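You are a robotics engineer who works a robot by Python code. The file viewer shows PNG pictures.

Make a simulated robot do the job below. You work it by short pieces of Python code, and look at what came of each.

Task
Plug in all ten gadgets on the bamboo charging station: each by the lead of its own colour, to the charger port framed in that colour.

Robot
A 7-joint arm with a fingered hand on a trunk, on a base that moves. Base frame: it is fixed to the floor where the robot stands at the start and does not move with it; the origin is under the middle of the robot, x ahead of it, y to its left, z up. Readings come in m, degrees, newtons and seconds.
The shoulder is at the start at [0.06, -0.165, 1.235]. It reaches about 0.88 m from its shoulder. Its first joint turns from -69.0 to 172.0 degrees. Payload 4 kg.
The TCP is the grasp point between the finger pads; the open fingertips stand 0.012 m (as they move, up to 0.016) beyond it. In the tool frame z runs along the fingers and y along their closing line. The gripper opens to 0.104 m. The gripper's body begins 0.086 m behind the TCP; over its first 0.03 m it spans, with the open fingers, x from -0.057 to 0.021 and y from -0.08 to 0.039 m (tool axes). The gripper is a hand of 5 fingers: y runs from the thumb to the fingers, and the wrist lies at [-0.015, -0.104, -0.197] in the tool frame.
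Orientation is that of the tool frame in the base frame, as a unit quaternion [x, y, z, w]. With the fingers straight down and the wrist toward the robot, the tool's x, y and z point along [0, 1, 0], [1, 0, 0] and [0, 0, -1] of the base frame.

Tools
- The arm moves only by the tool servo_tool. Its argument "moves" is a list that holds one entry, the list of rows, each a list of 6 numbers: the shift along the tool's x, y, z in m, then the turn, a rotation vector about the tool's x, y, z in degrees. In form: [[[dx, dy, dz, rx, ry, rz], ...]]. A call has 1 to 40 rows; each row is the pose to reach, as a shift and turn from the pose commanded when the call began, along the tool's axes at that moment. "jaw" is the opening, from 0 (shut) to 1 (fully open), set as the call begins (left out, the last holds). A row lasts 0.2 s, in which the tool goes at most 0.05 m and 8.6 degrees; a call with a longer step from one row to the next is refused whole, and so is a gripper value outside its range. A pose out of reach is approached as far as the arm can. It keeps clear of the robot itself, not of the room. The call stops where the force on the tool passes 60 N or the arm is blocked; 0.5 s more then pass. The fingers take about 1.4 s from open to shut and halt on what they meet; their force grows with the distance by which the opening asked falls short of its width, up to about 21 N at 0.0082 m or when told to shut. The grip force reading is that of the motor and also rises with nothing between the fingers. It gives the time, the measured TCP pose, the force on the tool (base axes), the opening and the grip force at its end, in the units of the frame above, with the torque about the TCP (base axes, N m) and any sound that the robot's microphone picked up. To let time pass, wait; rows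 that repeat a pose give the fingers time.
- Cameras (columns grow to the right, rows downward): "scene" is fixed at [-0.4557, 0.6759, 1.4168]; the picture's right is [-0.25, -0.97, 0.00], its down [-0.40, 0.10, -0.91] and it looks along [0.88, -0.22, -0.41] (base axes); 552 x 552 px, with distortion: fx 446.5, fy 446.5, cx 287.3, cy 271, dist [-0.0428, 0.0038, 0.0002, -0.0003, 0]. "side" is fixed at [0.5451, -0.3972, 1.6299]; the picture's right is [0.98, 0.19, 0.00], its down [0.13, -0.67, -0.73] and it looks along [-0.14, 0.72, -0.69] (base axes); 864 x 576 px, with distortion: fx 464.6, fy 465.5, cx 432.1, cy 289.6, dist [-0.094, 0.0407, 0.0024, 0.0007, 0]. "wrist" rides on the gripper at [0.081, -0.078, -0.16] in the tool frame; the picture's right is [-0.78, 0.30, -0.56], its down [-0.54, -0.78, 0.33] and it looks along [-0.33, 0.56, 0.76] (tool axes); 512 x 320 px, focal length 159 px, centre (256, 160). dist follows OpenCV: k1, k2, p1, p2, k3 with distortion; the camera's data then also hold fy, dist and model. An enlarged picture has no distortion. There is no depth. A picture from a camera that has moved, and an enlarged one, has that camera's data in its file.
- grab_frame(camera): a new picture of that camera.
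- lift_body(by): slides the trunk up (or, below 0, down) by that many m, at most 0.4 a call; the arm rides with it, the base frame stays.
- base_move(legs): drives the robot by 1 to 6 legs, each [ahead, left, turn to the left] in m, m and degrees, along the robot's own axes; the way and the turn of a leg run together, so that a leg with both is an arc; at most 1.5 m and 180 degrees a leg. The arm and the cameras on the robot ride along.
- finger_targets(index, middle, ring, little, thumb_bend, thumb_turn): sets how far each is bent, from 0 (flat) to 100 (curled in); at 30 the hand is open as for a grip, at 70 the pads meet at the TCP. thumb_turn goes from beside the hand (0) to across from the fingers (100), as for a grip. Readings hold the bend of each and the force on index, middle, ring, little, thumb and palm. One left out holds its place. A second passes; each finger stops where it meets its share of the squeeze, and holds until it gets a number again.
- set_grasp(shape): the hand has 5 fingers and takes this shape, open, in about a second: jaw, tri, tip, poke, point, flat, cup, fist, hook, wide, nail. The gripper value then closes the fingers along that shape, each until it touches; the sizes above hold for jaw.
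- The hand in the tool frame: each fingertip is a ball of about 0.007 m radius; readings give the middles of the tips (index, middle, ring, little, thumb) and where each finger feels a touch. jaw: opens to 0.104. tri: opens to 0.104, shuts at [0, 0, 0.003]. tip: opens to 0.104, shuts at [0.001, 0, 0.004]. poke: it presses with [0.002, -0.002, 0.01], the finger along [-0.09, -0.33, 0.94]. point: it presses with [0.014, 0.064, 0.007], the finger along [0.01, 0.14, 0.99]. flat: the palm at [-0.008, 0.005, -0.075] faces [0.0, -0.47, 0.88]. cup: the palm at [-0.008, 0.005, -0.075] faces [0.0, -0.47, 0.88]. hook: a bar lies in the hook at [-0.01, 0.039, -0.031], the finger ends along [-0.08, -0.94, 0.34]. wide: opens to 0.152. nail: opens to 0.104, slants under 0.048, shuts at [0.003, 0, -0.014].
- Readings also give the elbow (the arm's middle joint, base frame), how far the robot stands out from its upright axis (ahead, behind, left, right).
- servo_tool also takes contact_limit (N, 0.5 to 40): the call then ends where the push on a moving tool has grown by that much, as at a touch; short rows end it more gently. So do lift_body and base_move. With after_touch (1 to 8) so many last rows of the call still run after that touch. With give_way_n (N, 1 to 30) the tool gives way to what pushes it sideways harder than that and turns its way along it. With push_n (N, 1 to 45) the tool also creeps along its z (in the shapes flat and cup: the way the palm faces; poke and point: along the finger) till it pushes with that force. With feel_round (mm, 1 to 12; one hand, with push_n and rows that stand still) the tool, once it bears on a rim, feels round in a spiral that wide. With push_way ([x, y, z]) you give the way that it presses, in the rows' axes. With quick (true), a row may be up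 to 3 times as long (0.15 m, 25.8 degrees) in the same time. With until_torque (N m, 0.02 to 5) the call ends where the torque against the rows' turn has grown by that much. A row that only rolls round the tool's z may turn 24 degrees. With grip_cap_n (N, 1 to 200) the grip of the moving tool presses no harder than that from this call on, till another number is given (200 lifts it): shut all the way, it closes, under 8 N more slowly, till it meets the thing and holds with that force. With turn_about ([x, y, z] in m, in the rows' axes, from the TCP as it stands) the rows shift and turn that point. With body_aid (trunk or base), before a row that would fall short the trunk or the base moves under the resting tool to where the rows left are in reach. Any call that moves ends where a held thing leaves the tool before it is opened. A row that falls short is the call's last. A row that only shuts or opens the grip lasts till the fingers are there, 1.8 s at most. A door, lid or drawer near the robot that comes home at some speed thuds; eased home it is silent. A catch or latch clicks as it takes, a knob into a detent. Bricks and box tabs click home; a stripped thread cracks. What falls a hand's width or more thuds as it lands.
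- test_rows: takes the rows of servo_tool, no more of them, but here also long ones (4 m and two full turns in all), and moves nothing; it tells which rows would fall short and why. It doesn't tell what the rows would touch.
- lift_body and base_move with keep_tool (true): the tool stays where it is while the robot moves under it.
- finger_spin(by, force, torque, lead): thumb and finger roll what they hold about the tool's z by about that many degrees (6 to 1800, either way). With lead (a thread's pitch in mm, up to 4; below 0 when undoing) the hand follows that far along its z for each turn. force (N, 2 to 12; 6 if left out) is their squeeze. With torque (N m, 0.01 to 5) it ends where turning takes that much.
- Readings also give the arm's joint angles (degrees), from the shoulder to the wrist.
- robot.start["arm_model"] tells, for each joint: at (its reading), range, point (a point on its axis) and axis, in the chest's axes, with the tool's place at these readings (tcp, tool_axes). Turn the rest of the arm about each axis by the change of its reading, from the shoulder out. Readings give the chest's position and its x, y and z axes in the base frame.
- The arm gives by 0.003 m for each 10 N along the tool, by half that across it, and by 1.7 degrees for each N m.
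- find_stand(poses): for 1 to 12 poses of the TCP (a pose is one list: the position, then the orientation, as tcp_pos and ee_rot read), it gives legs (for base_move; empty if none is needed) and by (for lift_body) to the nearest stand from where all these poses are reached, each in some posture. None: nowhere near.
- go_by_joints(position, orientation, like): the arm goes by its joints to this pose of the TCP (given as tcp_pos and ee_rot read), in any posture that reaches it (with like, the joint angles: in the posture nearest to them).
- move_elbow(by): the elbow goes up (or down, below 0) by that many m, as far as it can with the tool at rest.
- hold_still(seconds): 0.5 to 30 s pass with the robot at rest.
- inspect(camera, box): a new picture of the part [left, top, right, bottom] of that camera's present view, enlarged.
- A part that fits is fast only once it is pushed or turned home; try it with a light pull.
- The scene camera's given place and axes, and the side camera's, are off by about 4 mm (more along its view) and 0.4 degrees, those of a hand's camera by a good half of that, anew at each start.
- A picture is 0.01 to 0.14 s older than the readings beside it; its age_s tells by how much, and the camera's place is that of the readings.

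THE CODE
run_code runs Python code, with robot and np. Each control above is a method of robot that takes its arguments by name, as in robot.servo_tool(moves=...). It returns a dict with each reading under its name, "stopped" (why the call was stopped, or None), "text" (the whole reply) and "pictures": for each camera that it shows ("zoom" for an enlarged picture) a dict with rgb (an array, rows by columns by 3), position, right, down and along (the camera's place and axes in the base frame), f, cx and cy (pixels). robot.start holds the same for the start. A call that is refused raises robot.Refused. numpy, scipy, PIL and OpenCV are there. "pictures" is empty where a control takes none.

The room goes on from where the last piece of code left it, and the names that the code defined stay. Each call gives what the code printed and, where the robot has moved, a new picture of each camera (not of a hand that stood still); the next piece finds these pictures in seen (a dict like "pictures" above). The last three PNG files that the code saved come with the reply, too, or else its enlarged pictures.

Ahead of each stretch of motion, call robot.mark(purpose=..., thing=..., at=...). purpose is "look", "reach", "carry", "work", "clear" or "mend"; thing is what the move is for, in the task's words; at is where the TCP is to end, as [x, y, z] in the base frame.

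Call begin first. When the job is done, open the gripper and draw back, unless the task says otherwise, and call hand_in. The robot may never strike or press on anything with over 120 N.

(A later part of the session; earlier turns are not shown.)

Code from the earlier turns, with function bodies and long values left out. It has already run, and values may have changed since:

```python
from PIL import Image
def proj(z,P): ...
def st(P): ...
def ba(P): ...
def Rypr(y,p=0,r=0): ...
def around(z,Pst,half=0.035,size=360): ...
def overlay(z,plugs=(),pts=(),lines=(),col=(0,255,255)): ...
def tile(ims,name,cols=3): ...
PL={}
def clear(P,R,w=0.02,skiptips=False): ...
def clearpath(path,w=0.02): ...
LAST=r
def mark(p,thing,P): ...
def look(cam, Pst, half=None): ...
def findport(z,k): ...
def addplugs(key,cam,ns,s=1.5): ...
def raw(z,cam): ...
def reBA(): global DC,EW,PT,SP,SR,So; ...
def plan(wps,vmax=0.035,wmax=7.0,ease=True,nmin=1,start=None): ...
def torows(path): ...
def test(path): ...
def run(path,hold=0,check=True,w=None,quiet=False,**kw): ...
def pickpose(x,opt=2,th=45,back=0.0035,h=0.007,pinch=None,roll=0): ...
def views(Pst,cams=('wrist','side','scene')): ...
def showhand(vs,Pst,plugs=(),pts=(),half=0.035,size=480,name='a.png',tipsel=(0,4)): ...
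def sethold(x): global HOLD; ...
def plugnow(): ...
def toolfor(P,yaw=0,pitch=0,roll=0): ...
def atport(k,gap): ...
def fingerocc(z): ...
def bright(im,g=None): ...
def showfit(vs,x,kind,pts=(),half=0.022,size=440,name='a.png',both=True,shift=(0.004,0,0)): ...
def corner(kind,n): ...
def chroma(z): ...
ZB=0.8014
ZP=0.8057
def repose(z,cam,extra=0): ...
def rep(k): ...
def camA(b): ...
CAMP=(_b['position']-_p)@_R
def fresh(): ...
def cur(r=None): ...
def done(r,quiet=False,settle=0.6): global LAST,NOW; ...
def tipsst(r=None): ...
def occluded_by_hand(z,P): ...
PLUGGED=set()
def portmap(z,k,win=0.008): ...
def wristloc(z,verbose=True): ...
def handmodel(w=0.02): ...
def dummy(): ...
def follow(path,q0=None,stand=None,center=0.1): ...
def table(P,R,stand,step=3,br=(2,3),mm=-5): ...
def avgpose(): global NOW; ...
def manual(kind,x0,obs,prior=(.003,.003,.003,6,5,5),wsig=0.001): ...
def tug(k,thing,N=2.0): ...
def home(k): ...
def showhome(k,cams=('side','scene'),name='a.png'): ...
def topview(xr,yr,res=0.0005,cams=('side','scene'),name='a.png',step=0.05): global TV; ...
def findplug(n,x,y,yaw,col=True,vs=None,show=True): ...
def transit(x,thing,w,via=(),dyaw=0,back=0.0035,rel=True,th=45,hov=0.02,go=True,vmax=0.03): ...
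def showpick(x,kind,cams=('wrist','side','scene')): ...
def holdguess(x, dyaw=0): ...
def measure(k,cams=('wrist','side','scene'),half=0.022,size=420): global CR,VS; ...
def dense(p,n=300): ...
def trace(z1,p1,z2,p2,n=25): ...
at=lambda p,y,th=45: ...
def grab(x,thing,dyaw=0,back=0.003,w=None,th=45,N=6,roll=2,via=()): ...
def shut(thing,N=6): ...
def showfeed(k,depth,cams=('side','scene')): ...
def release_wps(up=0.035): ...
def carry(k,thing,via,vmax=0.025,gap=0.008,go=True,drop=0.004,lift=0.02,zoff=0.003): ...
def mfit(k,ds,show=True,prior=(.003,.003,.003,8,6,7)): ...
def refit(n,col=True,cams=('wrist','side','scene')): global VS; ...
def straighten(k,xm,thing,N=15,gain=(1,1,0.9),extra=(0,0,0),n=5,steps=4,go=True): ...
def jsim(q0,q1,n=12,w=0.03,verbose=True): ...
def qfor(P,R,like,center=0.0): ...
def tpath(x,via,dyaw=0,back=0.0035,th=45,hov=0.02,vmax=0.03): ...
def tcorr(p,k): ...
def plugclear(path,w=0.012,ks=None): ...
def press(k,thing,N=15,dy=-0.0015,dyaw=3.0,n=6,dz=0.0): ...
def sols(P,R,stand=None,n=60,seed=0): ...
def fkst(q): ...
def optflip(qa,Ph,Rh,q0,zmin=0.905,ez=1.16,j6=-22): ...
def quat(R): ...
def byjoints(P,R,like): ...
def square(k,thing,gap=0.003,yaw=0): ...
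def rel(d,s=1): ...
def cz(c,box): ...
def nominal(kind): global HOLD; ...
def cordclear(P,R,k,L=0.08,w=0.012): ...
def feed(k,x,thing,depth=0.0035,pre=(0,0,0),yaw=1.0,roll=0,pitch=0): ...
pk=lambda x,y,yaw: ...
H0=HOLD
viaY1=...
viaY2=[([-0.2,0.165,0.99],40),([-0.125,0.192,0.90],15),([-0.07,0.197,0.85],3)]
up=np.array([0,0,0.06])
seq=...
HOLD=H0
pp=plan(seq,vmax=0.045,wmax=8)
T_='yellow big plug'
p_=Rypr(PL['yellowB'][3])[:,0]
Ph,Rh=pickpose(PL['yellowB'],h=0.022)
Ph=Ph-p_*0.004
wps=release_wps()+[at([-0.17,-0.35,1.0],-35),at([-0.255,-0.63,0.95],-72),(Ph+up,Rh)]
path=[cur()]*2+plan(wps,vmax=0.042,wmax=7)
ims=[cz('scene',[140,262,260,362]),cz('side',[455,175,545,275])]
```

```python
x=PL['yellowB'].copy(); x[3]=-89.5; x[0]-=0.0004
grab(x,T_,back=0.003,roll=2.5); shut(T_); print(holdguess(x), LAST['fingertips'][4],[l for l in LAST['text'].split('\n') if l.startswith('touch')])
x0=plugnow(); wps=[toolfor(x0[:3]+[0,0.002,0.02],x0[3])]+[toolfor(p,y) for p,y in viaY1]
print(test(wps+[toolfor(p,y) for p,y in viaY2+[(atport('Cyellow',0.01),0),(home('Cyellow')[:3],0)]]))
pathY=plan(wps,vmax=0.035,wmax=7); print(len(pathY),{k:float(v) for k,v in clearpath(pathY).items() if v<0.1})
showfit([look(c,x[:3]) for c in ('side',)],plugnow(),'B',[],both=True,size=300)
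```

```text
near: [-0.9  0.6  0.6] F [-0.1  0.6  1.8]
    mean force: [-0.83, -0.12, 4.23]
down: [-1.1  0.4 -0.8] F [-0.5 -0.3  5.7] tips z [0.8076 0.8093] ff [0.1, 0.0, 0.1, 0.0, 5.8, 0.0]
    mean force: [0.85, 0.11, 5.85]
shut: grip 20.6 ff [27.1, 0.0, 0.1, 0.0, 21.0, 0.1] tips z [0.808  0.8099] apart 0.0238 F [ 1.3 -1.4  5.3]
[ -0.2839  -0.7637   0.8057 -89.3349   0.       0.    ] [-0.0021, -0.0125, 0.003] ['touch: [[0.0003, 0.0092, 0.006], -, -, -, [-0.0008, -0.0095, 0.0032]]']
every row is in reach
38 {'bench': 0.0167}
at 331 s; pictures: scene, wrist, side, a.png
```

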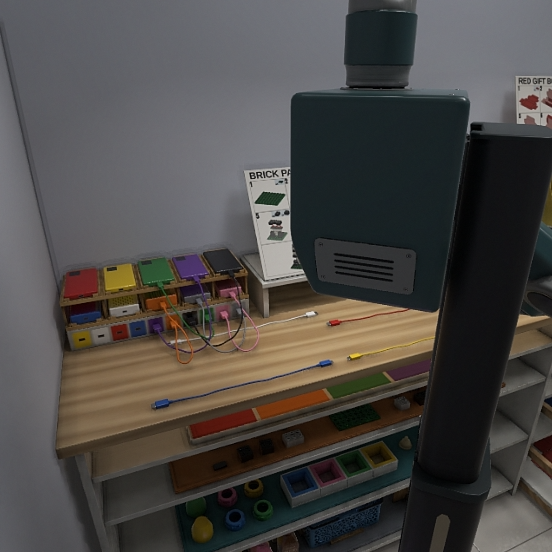

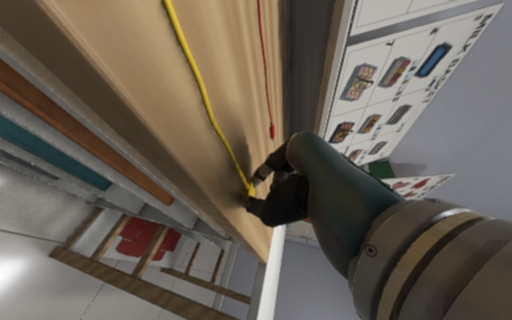

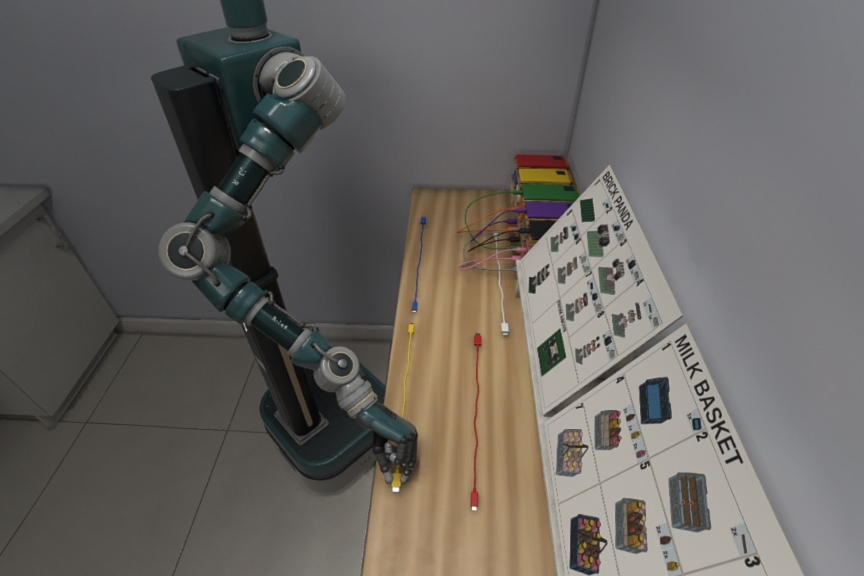

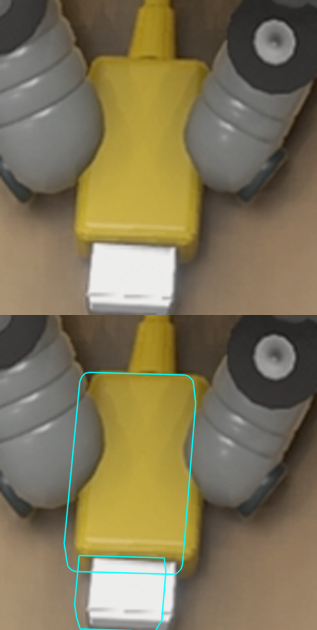

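```python
pathY=plan(wps[:5],vmax=0.032,wmax=6.5); print(len(pathY))
mark('carry',T_,toolfor(atport('Cyellow',0.008))[0]); run(pathY); avgpose(); print(plugnow(),LAST['finger forces'],LAST['fingertips'][0],LAST['fingertips'][4]); dummy()
```

```text
25
t 336.7 | P [-0.2283 -0.4025  1.114 ] (settled [-1.5  1.2  2.7] ) F [-0.9  0.1 -0.8] w 0.009 grip 9.7 q [ -50   22   83  121  124 -108 -128] elb [-0.51 -0.59  1.13]
    off mm [ 0.1  1.6 -1.4] deg [ 0.1  0.1 -0.2]
[-0.2241 -0.399   1.1072 54.8535  0.0315  0.0786] [10.7, 0.0, 0.1, 0.0, 10.6, 0.1] [-0.0001, 0.0111, 0.0053] [-0.0011, -0.0142, 0.0031]
at 337 s; pictures: scene, wrist, side, a.png
```

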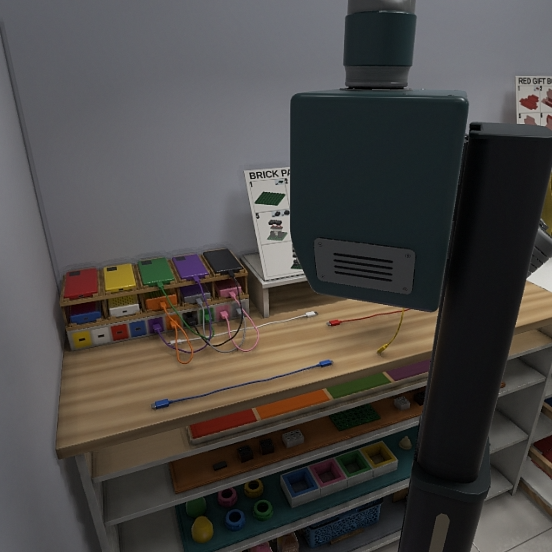

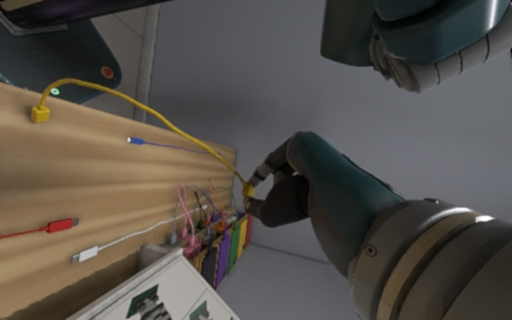

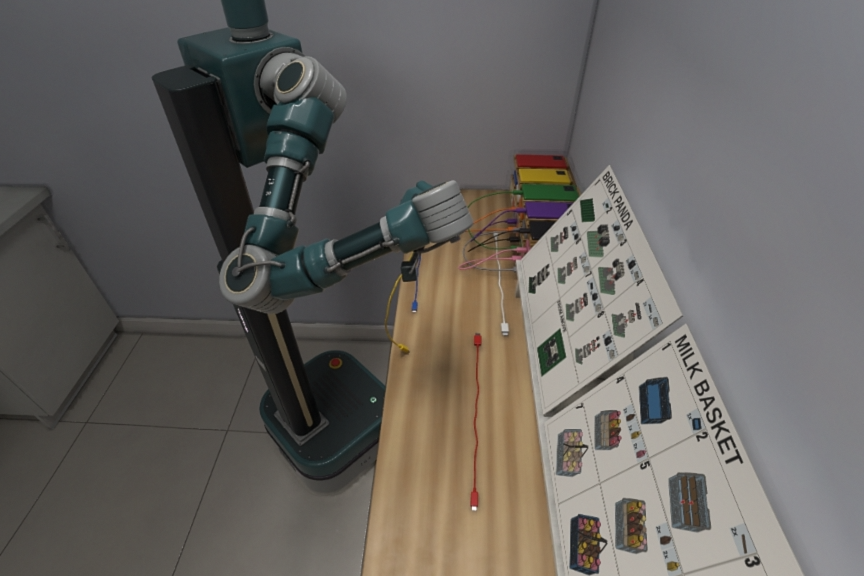

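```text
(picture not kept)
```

```python
def ray(z,uv):
    d=z['right']*(uv[0]-z['cx'])/z['f']+z['down']*(uv[1]-z['cy'])/z['f']+z['along']; return np.array(z['position']),d/np.linalg.norm(d)
def tri(pairs):
    A=np.zeros((3,3)); b=np.zeros(3)
    for z,uv in pairs:
        o,d=ray(z,uv); M=np.eye(3)-np.outer(d,d); A+=M; b+=M@o
    return st(np.linalg.solve(A,b))
S_=np.array([-0.29,-0.45,0.82]); ZZ=[around(look(c,S_),S_,0.07,420) for c in ('side','scene')]; tile([z['rgb'] for z in ZZ],'a.png',2); print([z['rgb'].shape for z in ZZ])
```

```text
[(461, 461, 3), (440, 440, 3)]
at 337 s; pictures: a.png
```

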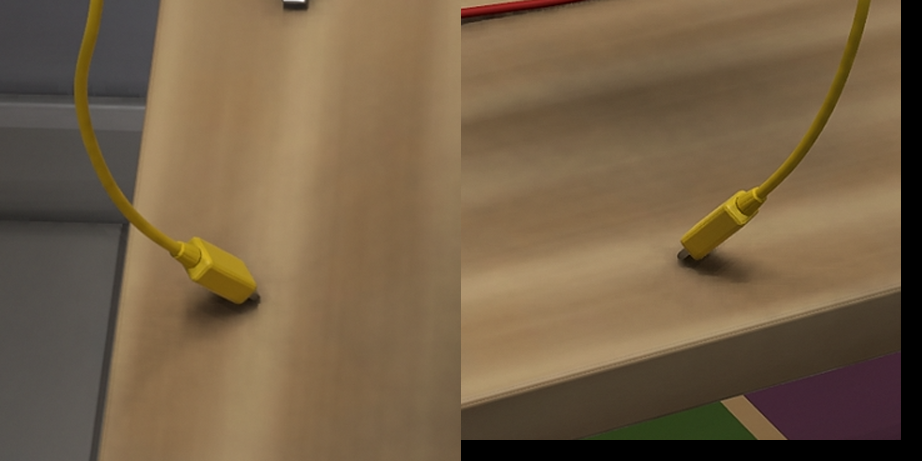

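```python
print('tip',tri([(ZZ[0],(257,299)),(ZZ[1],(682-461,259))]),'boot',tri([(ZZ[0],(175,247)),(ZZ[1],(761-461,194))]))
viaY1b=[([-0.205,-0.33,1.15],60),([-0.2,-0.18,1.145],64),([-0.21,-0.02,1.10],66),([-0.215,0.10,1.065],62)]
w1=[toolfor(p,y) for p,y in viaY1b]; w2=[toolfor(p,y) for p,y in viaY2+[(atport('Cyellow',0.01),0),(home('Cyellow')[:3],0)]]
print(test(w1+w2)); pp=plan(w1,vmax=0.03,wmax=6.5); print(len(pp),test(pp))
for o in follow(plan(w1+w2,vmax=0.04),center=0.02)[::3]: print(o)
```

```text
tip [-0.282  -0.458   0.7979] boot [-0.3046 -0.4687  0.834 ]
every row is in reach
20 every row is in reach
(array([ -50.,   25.,   82.,  123.,  125., -106., -125.]), True, array([-0.49, -0.6 ,  1.13]))
(array([ -45.,   39.,   71.,  131.,  124.,  -93., -113.]), True, array([-0.4 , -0.6 ,  1.14]))
(array([ -35.,   55.,   47.,  134.,  114.,  -72., -103.]), True, array([-0.31, -0.58,  1.17]))
(array([  2.,  79., -11., 130., 110., -40., -99.]), True, array([-0.19, -0.53,  1.26]))
(array([ 30.,  52., -36., 119.,  81., -51., -79.]), True, array([-0.18, -0.41,  1.15]))
(array([ 30.,  36., -42., 110.,  48., -48., -57.]), True, array([-0.21, -0.33,  1.09]))
(array([ 24.,  21., -38.,  96.,  17., -45., -40.]), True, array([-0.27, -0.29,  1.04]))
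(array([ 25.,   8., -28.,  71.,  -7., -36., -27.]), True, array([-0.32, -0.23,  1.03]))
(array([ 33.,   5., -24.,  50., -11., -26., -23.]), True, array([-0.3 , -0.19,  1.06]))
at 337 s; pictures: scene, wrist, side
```

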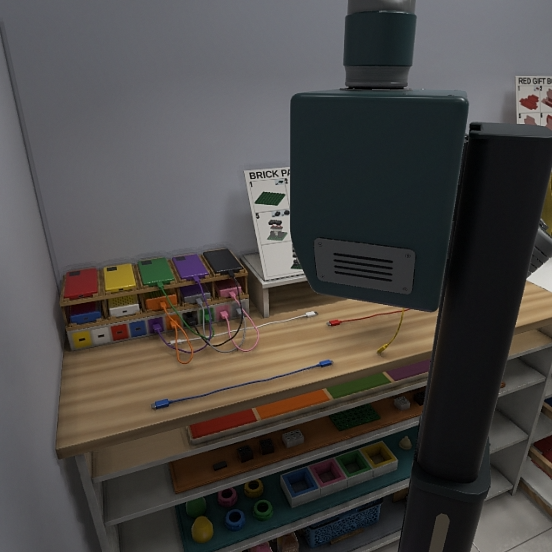

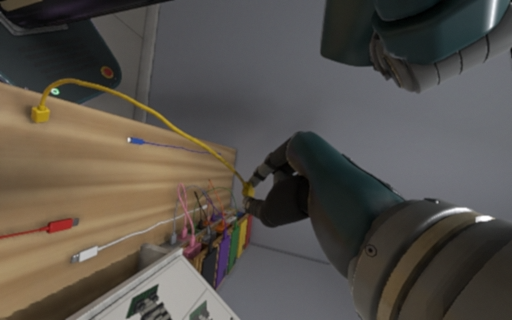

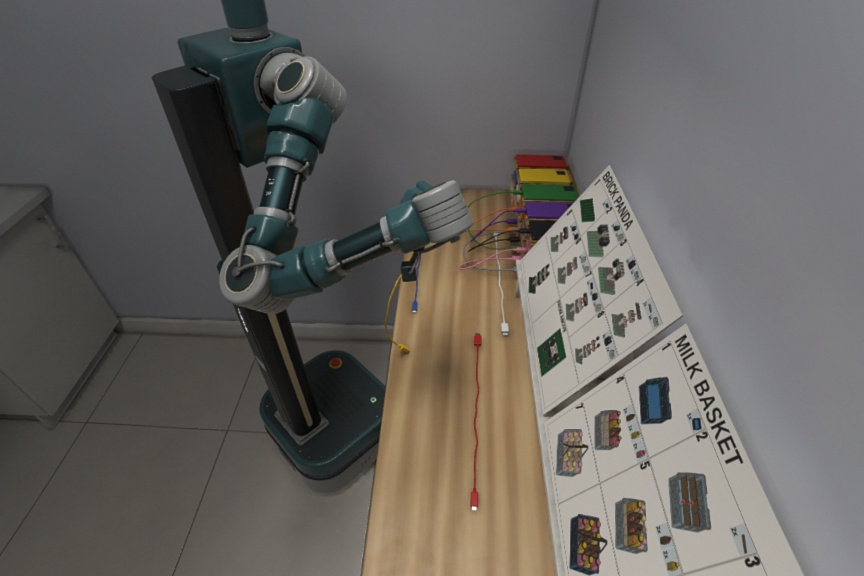

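```python
viaY1b=[([-0.2,-0.335,1.158],61),([-0.2,-0.18,1.15],65),([-0.21,-0.02,1.10],67),([-0.215,0.10,1.065],64)]
pp=plan([toolfor(p,y) for p,y in viaY1b],vmax=0.03,wmax=6.5)
run(pp); avgpose(); print(plugnow(),LAST['finger forces'],LAST['fingertips'][0],LAST['fingertips'][4])
topview((-0.33,0.0),(-0.35,0.24),0.0007,('side','scene'))
```

```text
t 342.4 | P [-0.2168  0.0947  1.0692] (settled [-1.6  0.3 -0.4] ) F [-0.3  0.2  0.4] w 0.0074 grip 9.4 q [ 28  44 -31 116  78 -57 -82] elb [-0.19 -0.38  1.11]
    off mm [ 0.9 -0.8 -1.2] deg [-0.1  0.7 -0. ]
[-0.2134  0.099   1.0639 64.0428  0.3973  0.5558] [9.7, 0.0, 0.0, 0.0, 9.6, 0.0] [0.0022, 0.0125, 0.0051] [-0.0011, -0.0142, 0.0031]
at 343 s; pictures: scene, wrist, side, a.png
```

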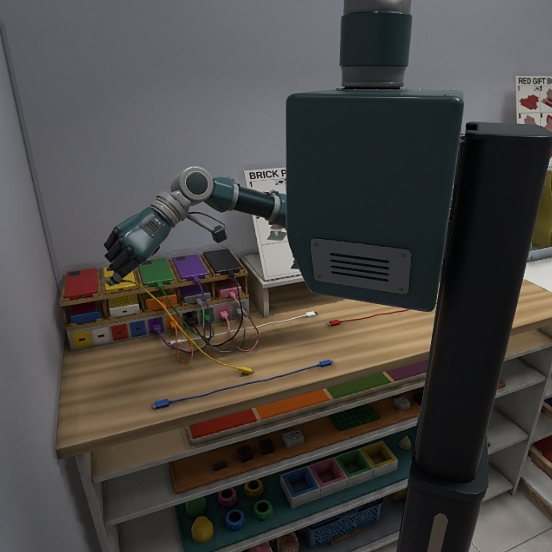

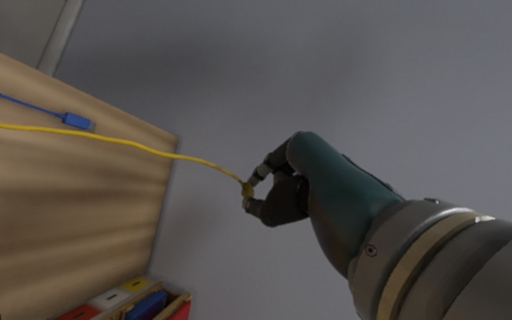

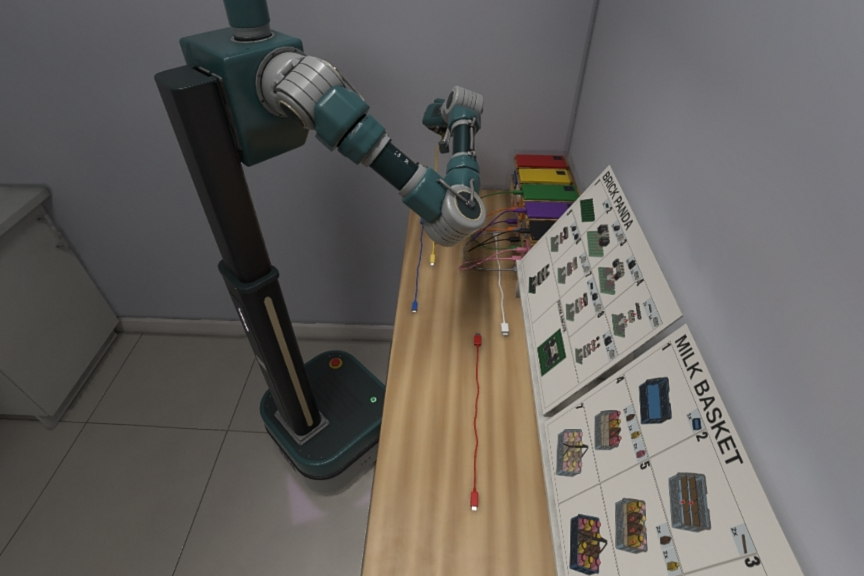

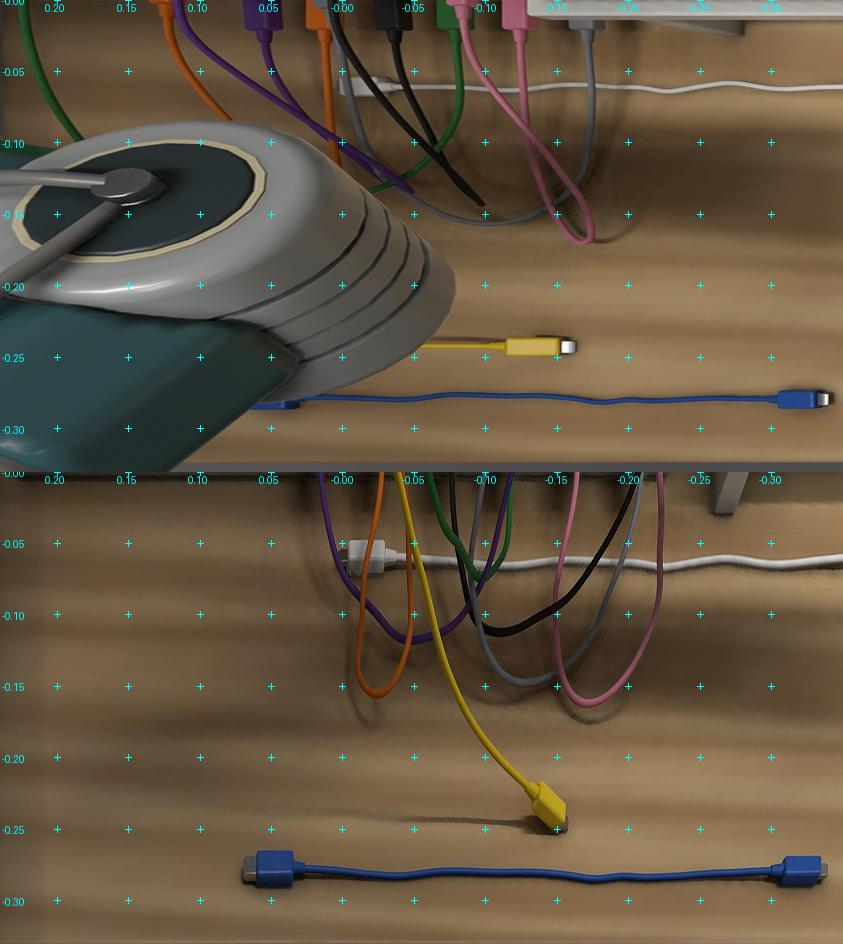

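```python
viaY2=[([-0.208,0.18,1.068],58),([-0.155,0.19,0.985],36),([-0.10,0.193,0.905],14)]
wps=[toolfor(p,y) for p,y in viaY2]+[toolfor(atport('Cyellow',0.024)+[0,-0.003,0.008],3,0,2),toolfor(atport('Cyellow',0.008)+[0,-0.002,0.003],2,0,2)]
pp=plan(wps,vmax=0.025,wmax=6); print(len(pp),test(pp),{k:float(v) for k,v in clearpath(pp,0.012).items() if v<0.05})
print([round(clear(*a,0.012)['wall'],3) for a in pp])
H=handmodel(0.012); P,R=toolfor(home('Cyellow')[:3]); c=H[:,:3]@R.T+P; i=np.argsort(-(c[:,1]+H[:,3]))[:5]; print(np.c_[c[i],H[i,3],c[i,1]+H[i,3]].round(3))
# wall foot check: draw y=0.247 line on the bench in both cameras
ims=[]
for cam in ('side','scene'):
    z=around(look(cam,[-0.06,0.24,ZB]),np.array([-0.04,0.24,ZB+0.01]),0.06,450)
    L=[proj(z,ba(np.array([[xx,yy,ZB] for xx in (-0.12,0.0)]))) for yy in (0.247,0.237)]
    ims.append(overlay(z,[],lines=L))
tile(ims,'a.png',2)
```

```text
17 every row is in reach {'bench': 0.0272, 'wall': 0.0091, 'station': 0.0242, 'shelf': 0.0314, 'gadgets': 0.0269}
[np.float64(0.116), np.float64(0.085), np.float64(0.061), np.float64(0.05), np.float64(0.044), np.float64(0.039), np.float64(0.035), np.float64(0.031), np.float64(0.026), np.float64(0.022), np.float64(0.018), np.float64(0.015), np.float64(0.014), np.float64(0.012), np.float64(0.011), np.float64(0.01), np.float64(0.009)]
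[[-0.033  0.233  0.865  0.009  0.242]
 [-0.033  0.233  0.865  0.009  0.242]
 [-0.046  0.232  0.858  0.009  0.241]
 [-0.046  0.232  0.858  0.009  0.241]
 [-0.042  0.231  0.875  0.009  0.24 ]]
Traceback (most recent call last):
  File "code177", line 11, in <module>
    ims.append(overlay(z,[],lines=L))
               ~~~~~~~^^^^^^^^^^^^^^
  File "code18", line 62, in overlay
    for L in lines: cv2.polylines(im,[np.round(proj(z,ba(np.array(L)))*16).astype(np.int32)],False,(255,0,255),1,cv2.LINE_AA,4)
                                                      ~~^^^^^^^^^^^^^
  File "code10", line 4, in ba
    def ba(P): return np.asarray(P)@SR.T+So
                      ~~~~~~~~~~~~~^~~~~
ValueError: matmul: Input operand 1 has a mismatch in its core dimension 0, with gufunc signature (n?,k),(k,m?)->(n?,m?) (size 3 is different from 2)
at 343 s; pictures: scene, wrist, side, 1009_zoom.png
```

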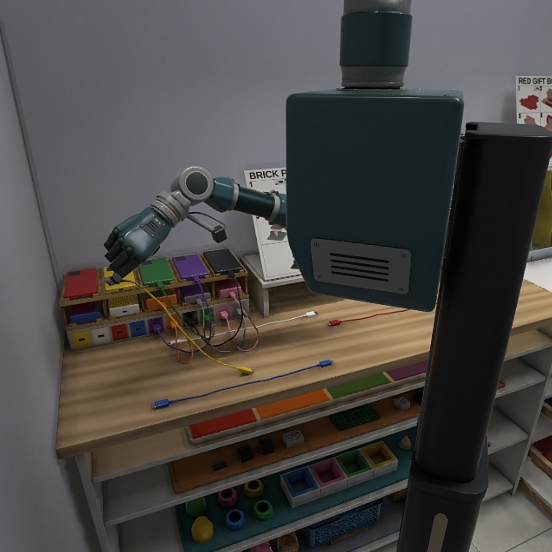

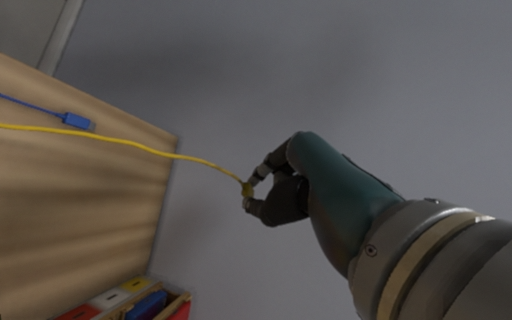

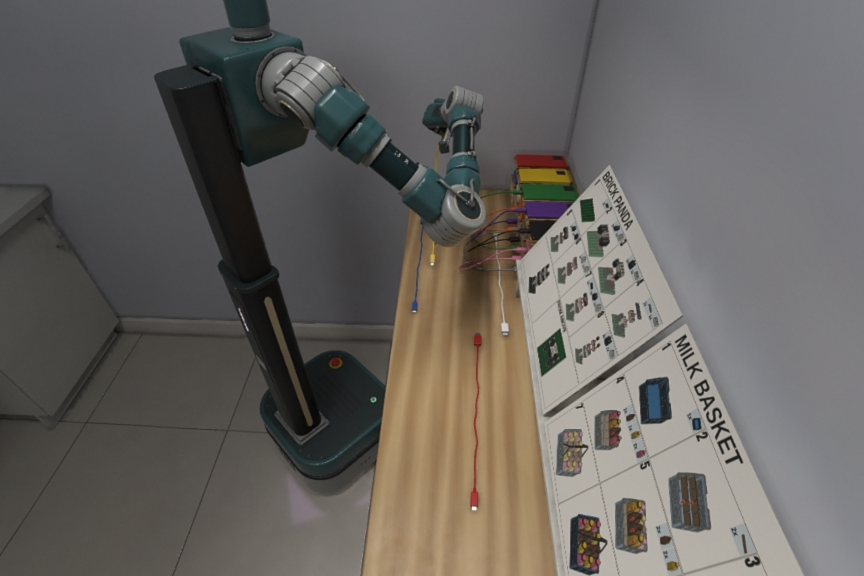

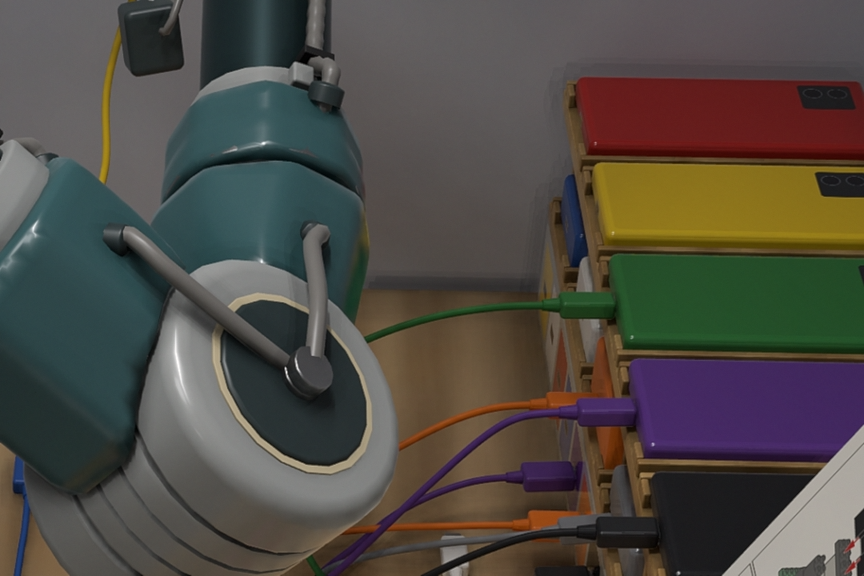

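```python
ims=[]
for cam in ('side','scene'):
    z=around(look(cam,[-0.04,0.24,ZB]),np.array([-0.04,0.24,ZB+0.01]),0.06,450); z['rgb']=np.uint8(255*(z['rgb']/255)**0.6)
    ims.append(overlay(z,[],lines=[[[xx,yy,ZB] for xx in (-0.06,-0.03)] for yy in (0.237,0.247,0.257)]))
tile(ims,'a.png',2)
```

```text
at 343 s; pictures: a.png
```

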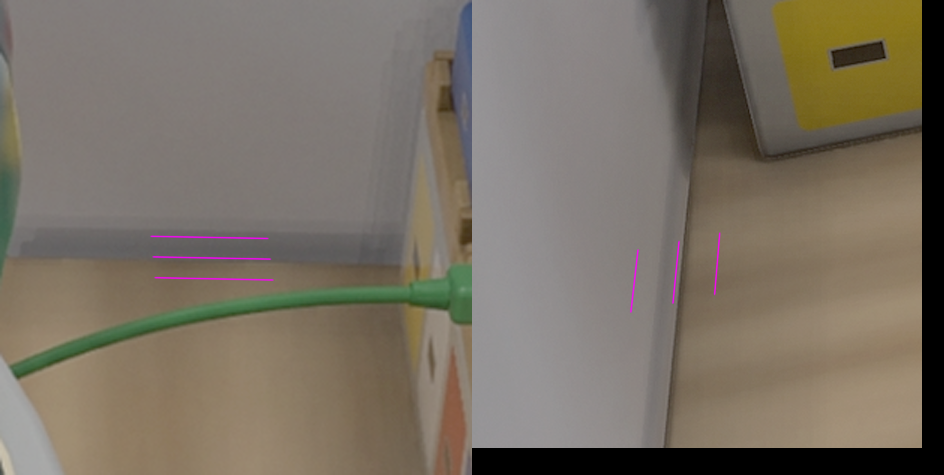

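```python
run(pp,hold=1); avgpose(); print(LAST['fingertips'][0],LAST['fingertips'][4]); measure('Cyellow')
```

```text
t 346.4 | P [-0.033   0.1974  0.8407] (settled [1.1 2.1 0.1] ) F [ 0.1 -0.7 -0.7] w 0.0072 grip 9.0 q [ 28   6 -22  59  -8 -26 -28] elb [-0.31 -0.2   1.04]
    off mm [1.4 1.5 1.6] deg [ 0.1 -0.3  0.1]
[0.0022, 0.0125, 0.0051] [-0.0014, -0.0146, 0.003]
   expected [-0.0282  0.1963  0.8352  2.1696 -0.3141  2.0496] port [0.     0.1978 0.8307] offsets [0, 415, 830] grip 9.0
at 346 s; pictures: scene, wrist, side, a.png
```

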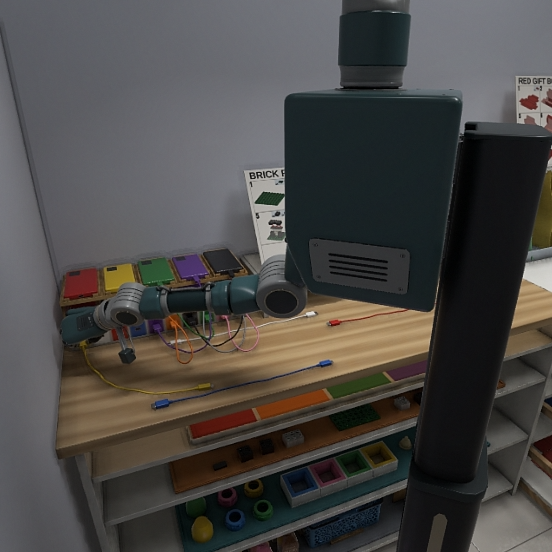

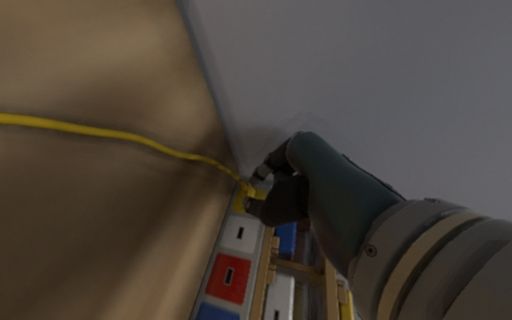

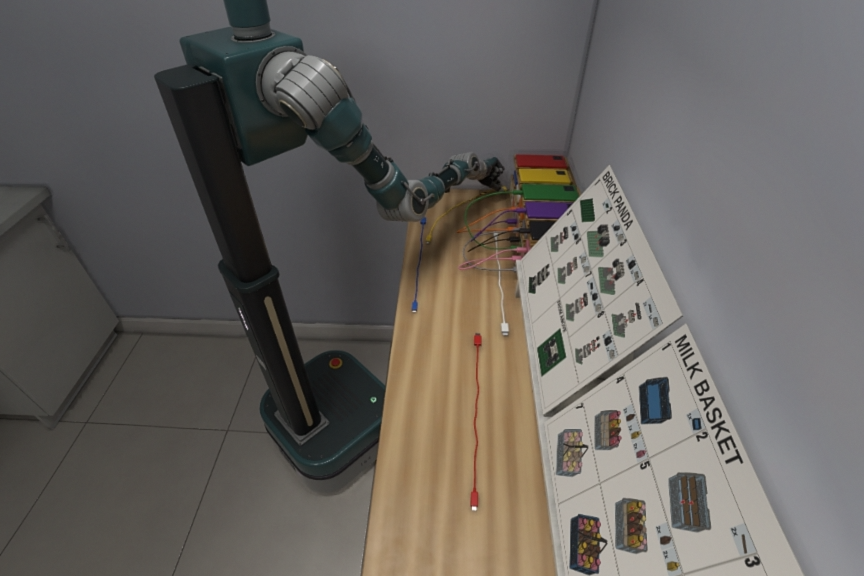

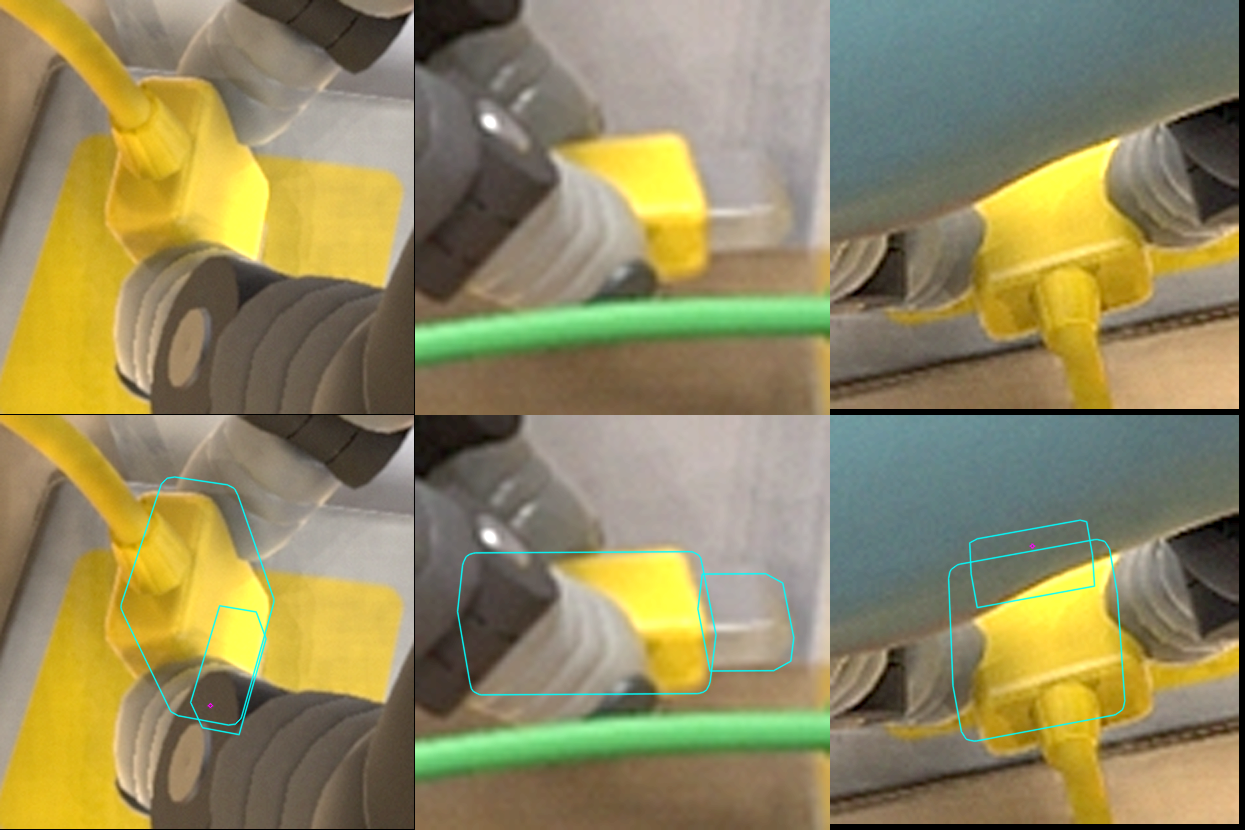

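```python
xm=mfit('Cyellow',[dict(rtl=(212,82),rtr=(180,226),rbr=(105,217),ftl=(269,185)),dict(ftl=(269,133),ftr=(290,205),fbr=(289,276),mtl=(353,148),mtr=(370,207)),dict(rtl=(147,283),rtr=(313,234),rbr=(325,297),rbl=(159,343))],prior=(.003,.003,.003,10,8,10))
sethold(xm); print([round(clear(*toolfor(home('Cyellow')[:3],yw,0,rl),0.012)['wall'],4) for yw,rl in ((0,0),(2,0),(2,2))])
```

```text
res [-0.6  0.6 -1.  -0.3  0.6  0.4  1.1 -0.7 -1.5  0.7  0.2  1.2  0.1 -2.4  0.1  2.4  0.5 -0.6  2.1 -0.8 -2.9  2.7 -2.6 -0.4  2.6 -2.8] wrist shift [ 0.  -0.3 -0.2]
   fit [-0.0292  0.1946  0.8353  6.1316 -5.0087 -0.5957] tip vs port [-8.3 -1.   6.5]
[np.float64(0.0038), np.float64(0.0044), np.float64(0.0057)]
at 346 s; pictures: a.png
```

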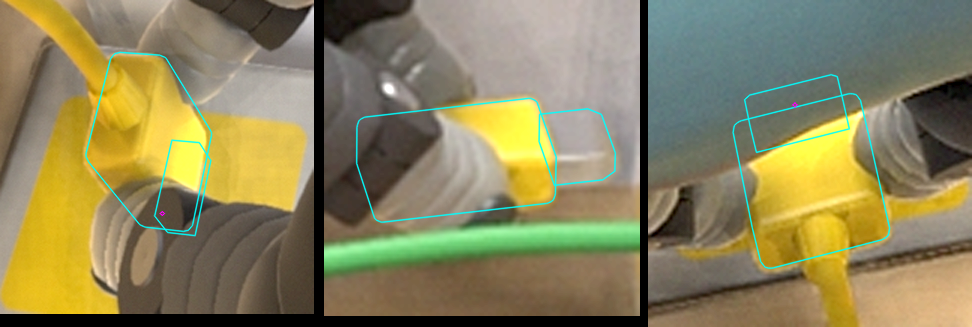

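```python
print({k:round(float(v),4) for k,v in clear(*toolfor(home('Cyellow')[:3]+[0.002,0,0],2,-1,1),0.012).items() if v<0.03})
T_='yellow big plug into the yellow charger port'
tip,F=feed('Cyellow',xm,T_,depth=0.0035,yaw=2,roll=1,pitch=-1,pre=(0,-0.0003,0.0)); showfeed('Cyellow',0.002)
```

```text
{'bench': 0.0239, 'wall': 0.0051, 'station': 0.0044, 'shelf': 0.013, 'gadgets': 0.0016}
   feed: F [-4.4  0.4  0.1] [0.0008, 0.011, 0.0044] [-0.0001, -0.0143, 0.003]
   tip vs port mm [2.3 1.1 0.5] (home at 8.5) ypr [ 2.  -1.1  1.3] ff 20.1 19.7 tq [0.02 0.02 0.04]
at 349 s; pictures: scene, wrist, side, a.png
```

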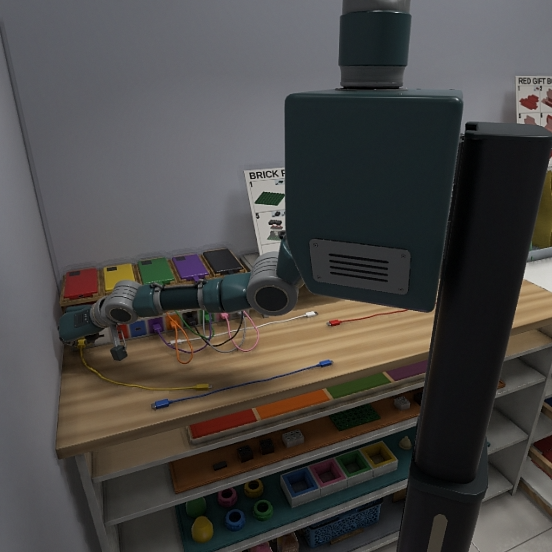

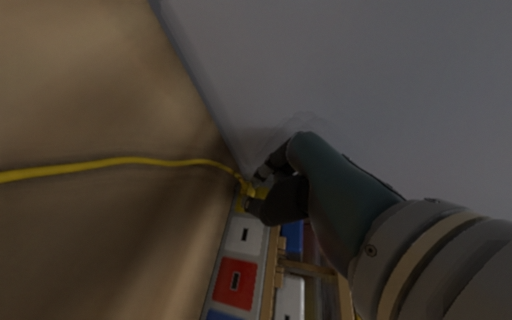

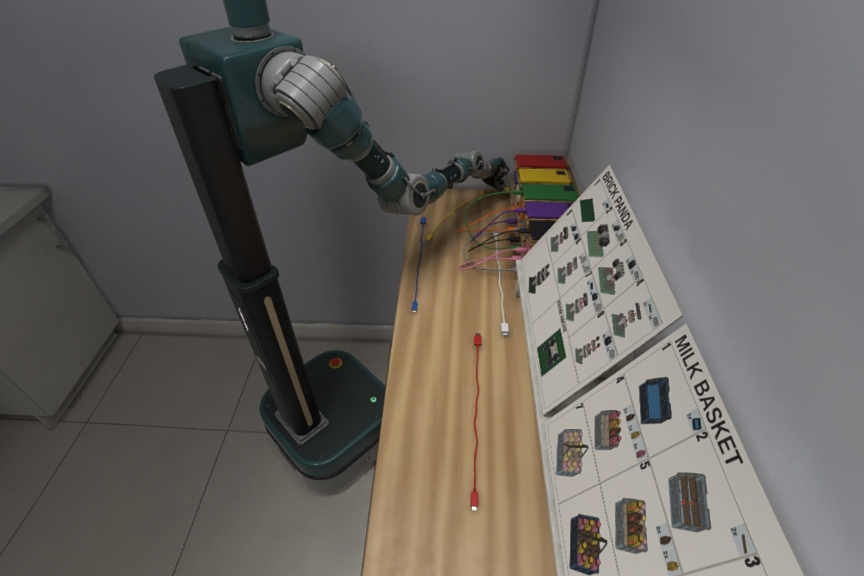

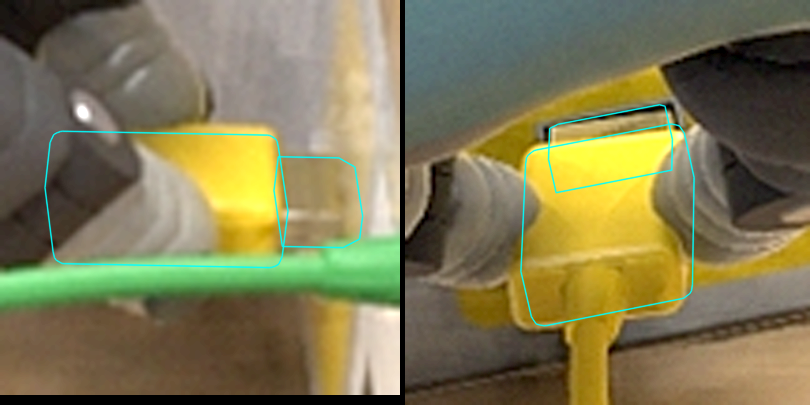

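```python
xq=plugnow(); xq[3:]=(-2,-0.5,4)
ok=straighten('Cyellow',xq,T_,N=17,gain=(0.6,0,0.6),extra=(0,-0.0008,0.0005),n=7,steps=3); print(LAST['fingertips'][0],LAST['fingertips'][4],LAST['finger forces'])
if ok: tug('Cyellow',T_); PLUGGED.add('Cyellow')
showhome('Cyellow')
```

```text
clear {'bench': 0.0238, 'wall': 0.0044, 'station': 0.0126, 'shelf': 0.0195, 'gadgets': 0.0101} shift [-0.  -1.   0.4] every row is in reach
    mean force: [-13.26, -2.12, 1.66] / heard: snap
   press: F [-15.7  -1.5   2.6]
   tip vs port mm [9.8 1.1 0.2] (home at 8.5) ypr [ 3.  -0.3 -1.3] ff 23.5 25.0 tq [-0.    0.05  0.02]
[0.0008, 0.011, 0.0044] [-0.0001, -0.0143, 0.003] [23.5, 0.0, 0.1, 0.0, 25.0, 0.1]
    mean force: [-1.49, 1.73, -0.47]
   tug: F [ 5.8  2.9 -2.6]
   tip vs port mm [ 5.7 -1.6 -0.4] (home at 8.5) ypr [ 2.7 -0.9 -1.3] ff 22.0 19.5 tq [0.11 0.02 0.05]
at 352 s; pictures: scene, wrist, side, a.png
```

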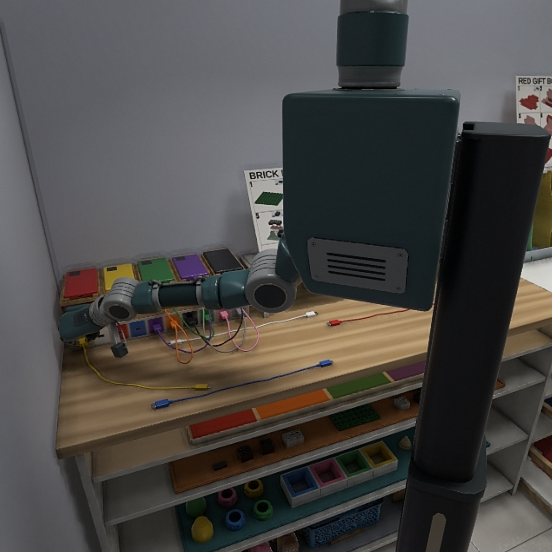

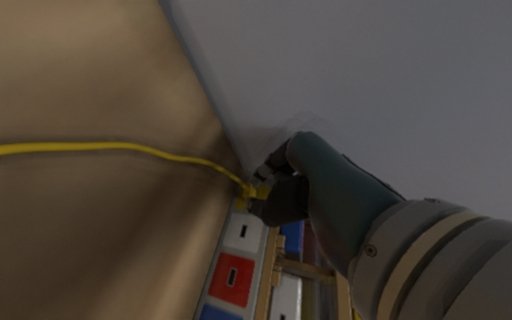

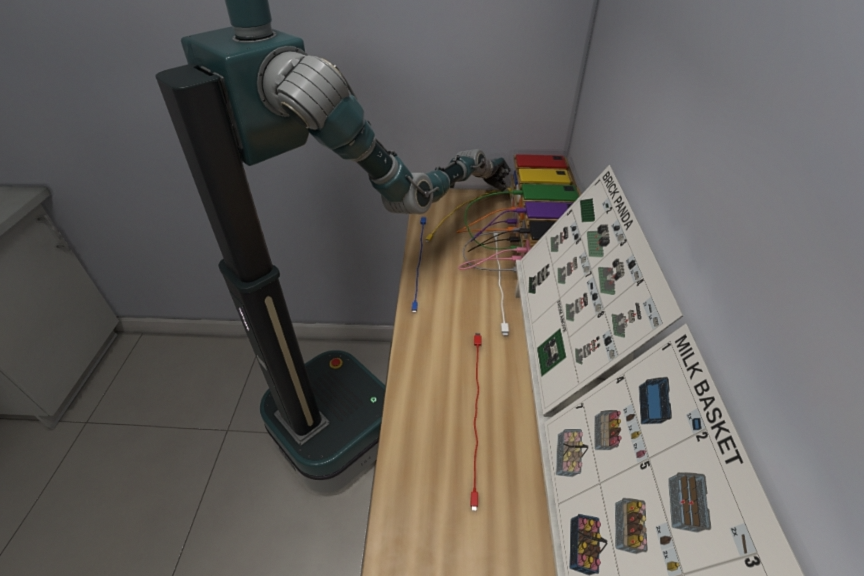

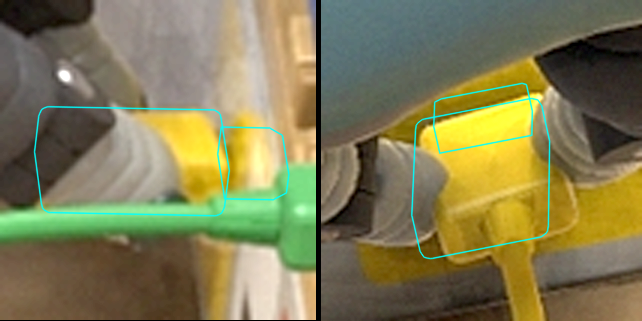

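```python
TV=[look(c,[-0.061,-0.3845,ZP]) for c in ('side','scene')]; findplug('whiteB',-0.061,-0.3845,-90,col=False)
x=PL['whiteB']
for th in (45,52):
  for dyaw in (0,8,14):
    for off,w in ((0,0.026),(0.006,0.036),(0.012,0.048),(0.018,0.06)):
        xp=x.copy(); xp[3]+=dyaw; l=Rypr(xp[3])[:,1]; xp[:3]-=l*off; P,R=pickpose(xp,h=0.0068,back=0.003,roll=2,th=th)
        print(th,dyaw,off,'open',round(clear(P,R,w)['riser'],4),'open+1cm',round(clear(P+[0,0,0.012],R,w)['riser'],4),'shut',round(clear(P,R,0.012)['riser'],4),'board',round(clear(P,R,w)['board'],3))
```

```text
whiteB [ -0.0598  -0.3837   0.8057 -89.905    0.       0.    ] [47, 43] 0.52
45 0 0 open -0.0048 open+1cm -0.01 shut -0.0048 board 0.009
45 0 0.006 open -0.002 open+1cm -0.0083 shut -0.002 board 0.015
45 0 0.012 open 0.001 open+1cm -0.0023 shut 0.001 board 0.019
45 0 0.018 open 0.0058 open+1cm 0.0037 shut 0.0058 board 0.024
45 8 0 open -0.0021 open+1cm -0.0083 shut -0.0021 board 0.014
45 8 0.006 open 0.0009 open+1cm -0.0024 shut 0.0009 board 0.019
45 8 0.012 open 0.0056 open+1cm 0.0036 shut 0.0056 board 0.023
45 8 0.018 open 0.011 open+1cm 0.0095 shut 0.011 board 0.028
45 14 0 open 0.0001 open+1cm -0.0036 shut 0.0001 board 0.018
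45 14 0.006 open 0.0045 open+1cm 0.0019 shut 0.0045 board 0.022
45 14 0.012 open 0.0097 open+1cm 0.0074 shut 0.0097 board 0.027
45 14 0.018 open 0.0151 open+1cm 0.0131 shut 0.0151 board 0.032
52 0 0 open -0.005 open+1cm -0.0091 shut -0.005 board 0.011
52 0 0.006 open 0.001 open+1cm -0.0082 shut 0.001 board 0.016
52 0 0.012 open 0.005 open+1cm -0.0024 shut 0.005 board 0.022
52 0 0.018 open 0.0087 open+1cm 0.0036 shut 0.0087 board 0.027
52 8 0 open 0.0017 open+1cm -0.007 shut 0.0017 board 0.017
52 8 0.006 open 0.0056 open+1cm -0.0012 shut 0.0056 board 0.023
52 8 0.012 open 0.0096 open+1cm 0.0047 shut 0.0096 board 0.028
52 8 0.018 open 0.0144 open+1cm 0.0107 shut 0.0144 board 0.032
52 14 0 open 0.0052 open+1cm -0.0014 shut 0.0052 board 0.021
52 14 0.006 open 0.0094 open+1cm 0.0044 shut 0.0094 board 0.027
52 14 0.012 open 0.014 open+1cm 0.0102 shut 0.014 board 0.032
52 14 0.018 open 0.0191 open+1cm 0.016 shut 0.0191 board 0.037
at 352 s; pictures: b.png
```

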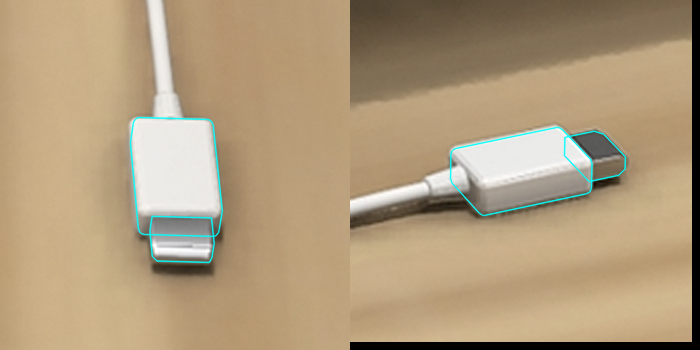

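```python
T_='white big plug'
xw=PL['whiteB'].copy(); xw[3]+=10; l=Rypr(xw[3])[:,1]; pdir=Rypr(xw[3])[:,0]; xw[:3]-=l*0.015
Pp,Rp=pickpose(xw,h=0.0068,back=0.004,roll=1.5)
P,R=cur()
wps=[(P+[-0.016,-0.001,0.016],R),(P+[-0.05,-0.012,0.06],R),at([-0.15,0.03,0.975],-25),at([-0.19,-0.18,0.975],-55),at([-0.13,-0.33,0.895],-75),(Pp+[-0.018,0.006,0.035],Rp),(Pp+[-0.003,0.003,0.016],Rp)]
pathW=[cur()]*2+plan(wps,vmax=0.04,wmax=7); print(len(pathW),test(pathW),{k:float(v) for k,v in clearpath(pathW[3:],0.021).items() if v<0.04},plugclear(pathW[3:],0.021))
print([round(clear(Pp+[-0.003*s,0.003*s,0.016*s],Rp,0.058)['riser'],4) for s in (0,.25,.5,.75,1)],{k:round(float(v),3) for k,v in clear(Pp,Rp,0.058).items()})
cam=np.array([P+R@CAMP for P,R in pathW]); print(cam[::2].round(2))
```

```text
23 every row is in reach {'bench': 0.0151, 'wall': 0.0127, 'riser': 0.0099, 'board': 0.0238} {}
[np.float64(0.0092), np.float64(0.0087), np.float64(0.009), np.float64(0.0097), np.float64(0.0099)] {'bench': -0.001, 'wall': 0.44, 'riser': 0.009, 'leg': 0.04, 'station': 0.09, 'shelf': 0.106, 'gadgets': 0.092, 'board': 0.027}
[[-0.19  0.12  0.9 ]
 [-0.2   0.12  0.91]
 [-0.25  0.11  0.97]
 [-0.3   0.08  1.01]
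 [-0.33  0.04  1.03]
 [-0.35  0.    1.03]
 [-0.36 -0.04  1.03]
 [-0.35 -0.09  1.03]
 [-0.31 -0.13  1.01]
 [-0.26 -0.18  0.96]
 [-0.21 -0.22  0.91]
 [-0.19 -0.22  0.88]]
at 352 s; pictures: scene, wrist, side
```

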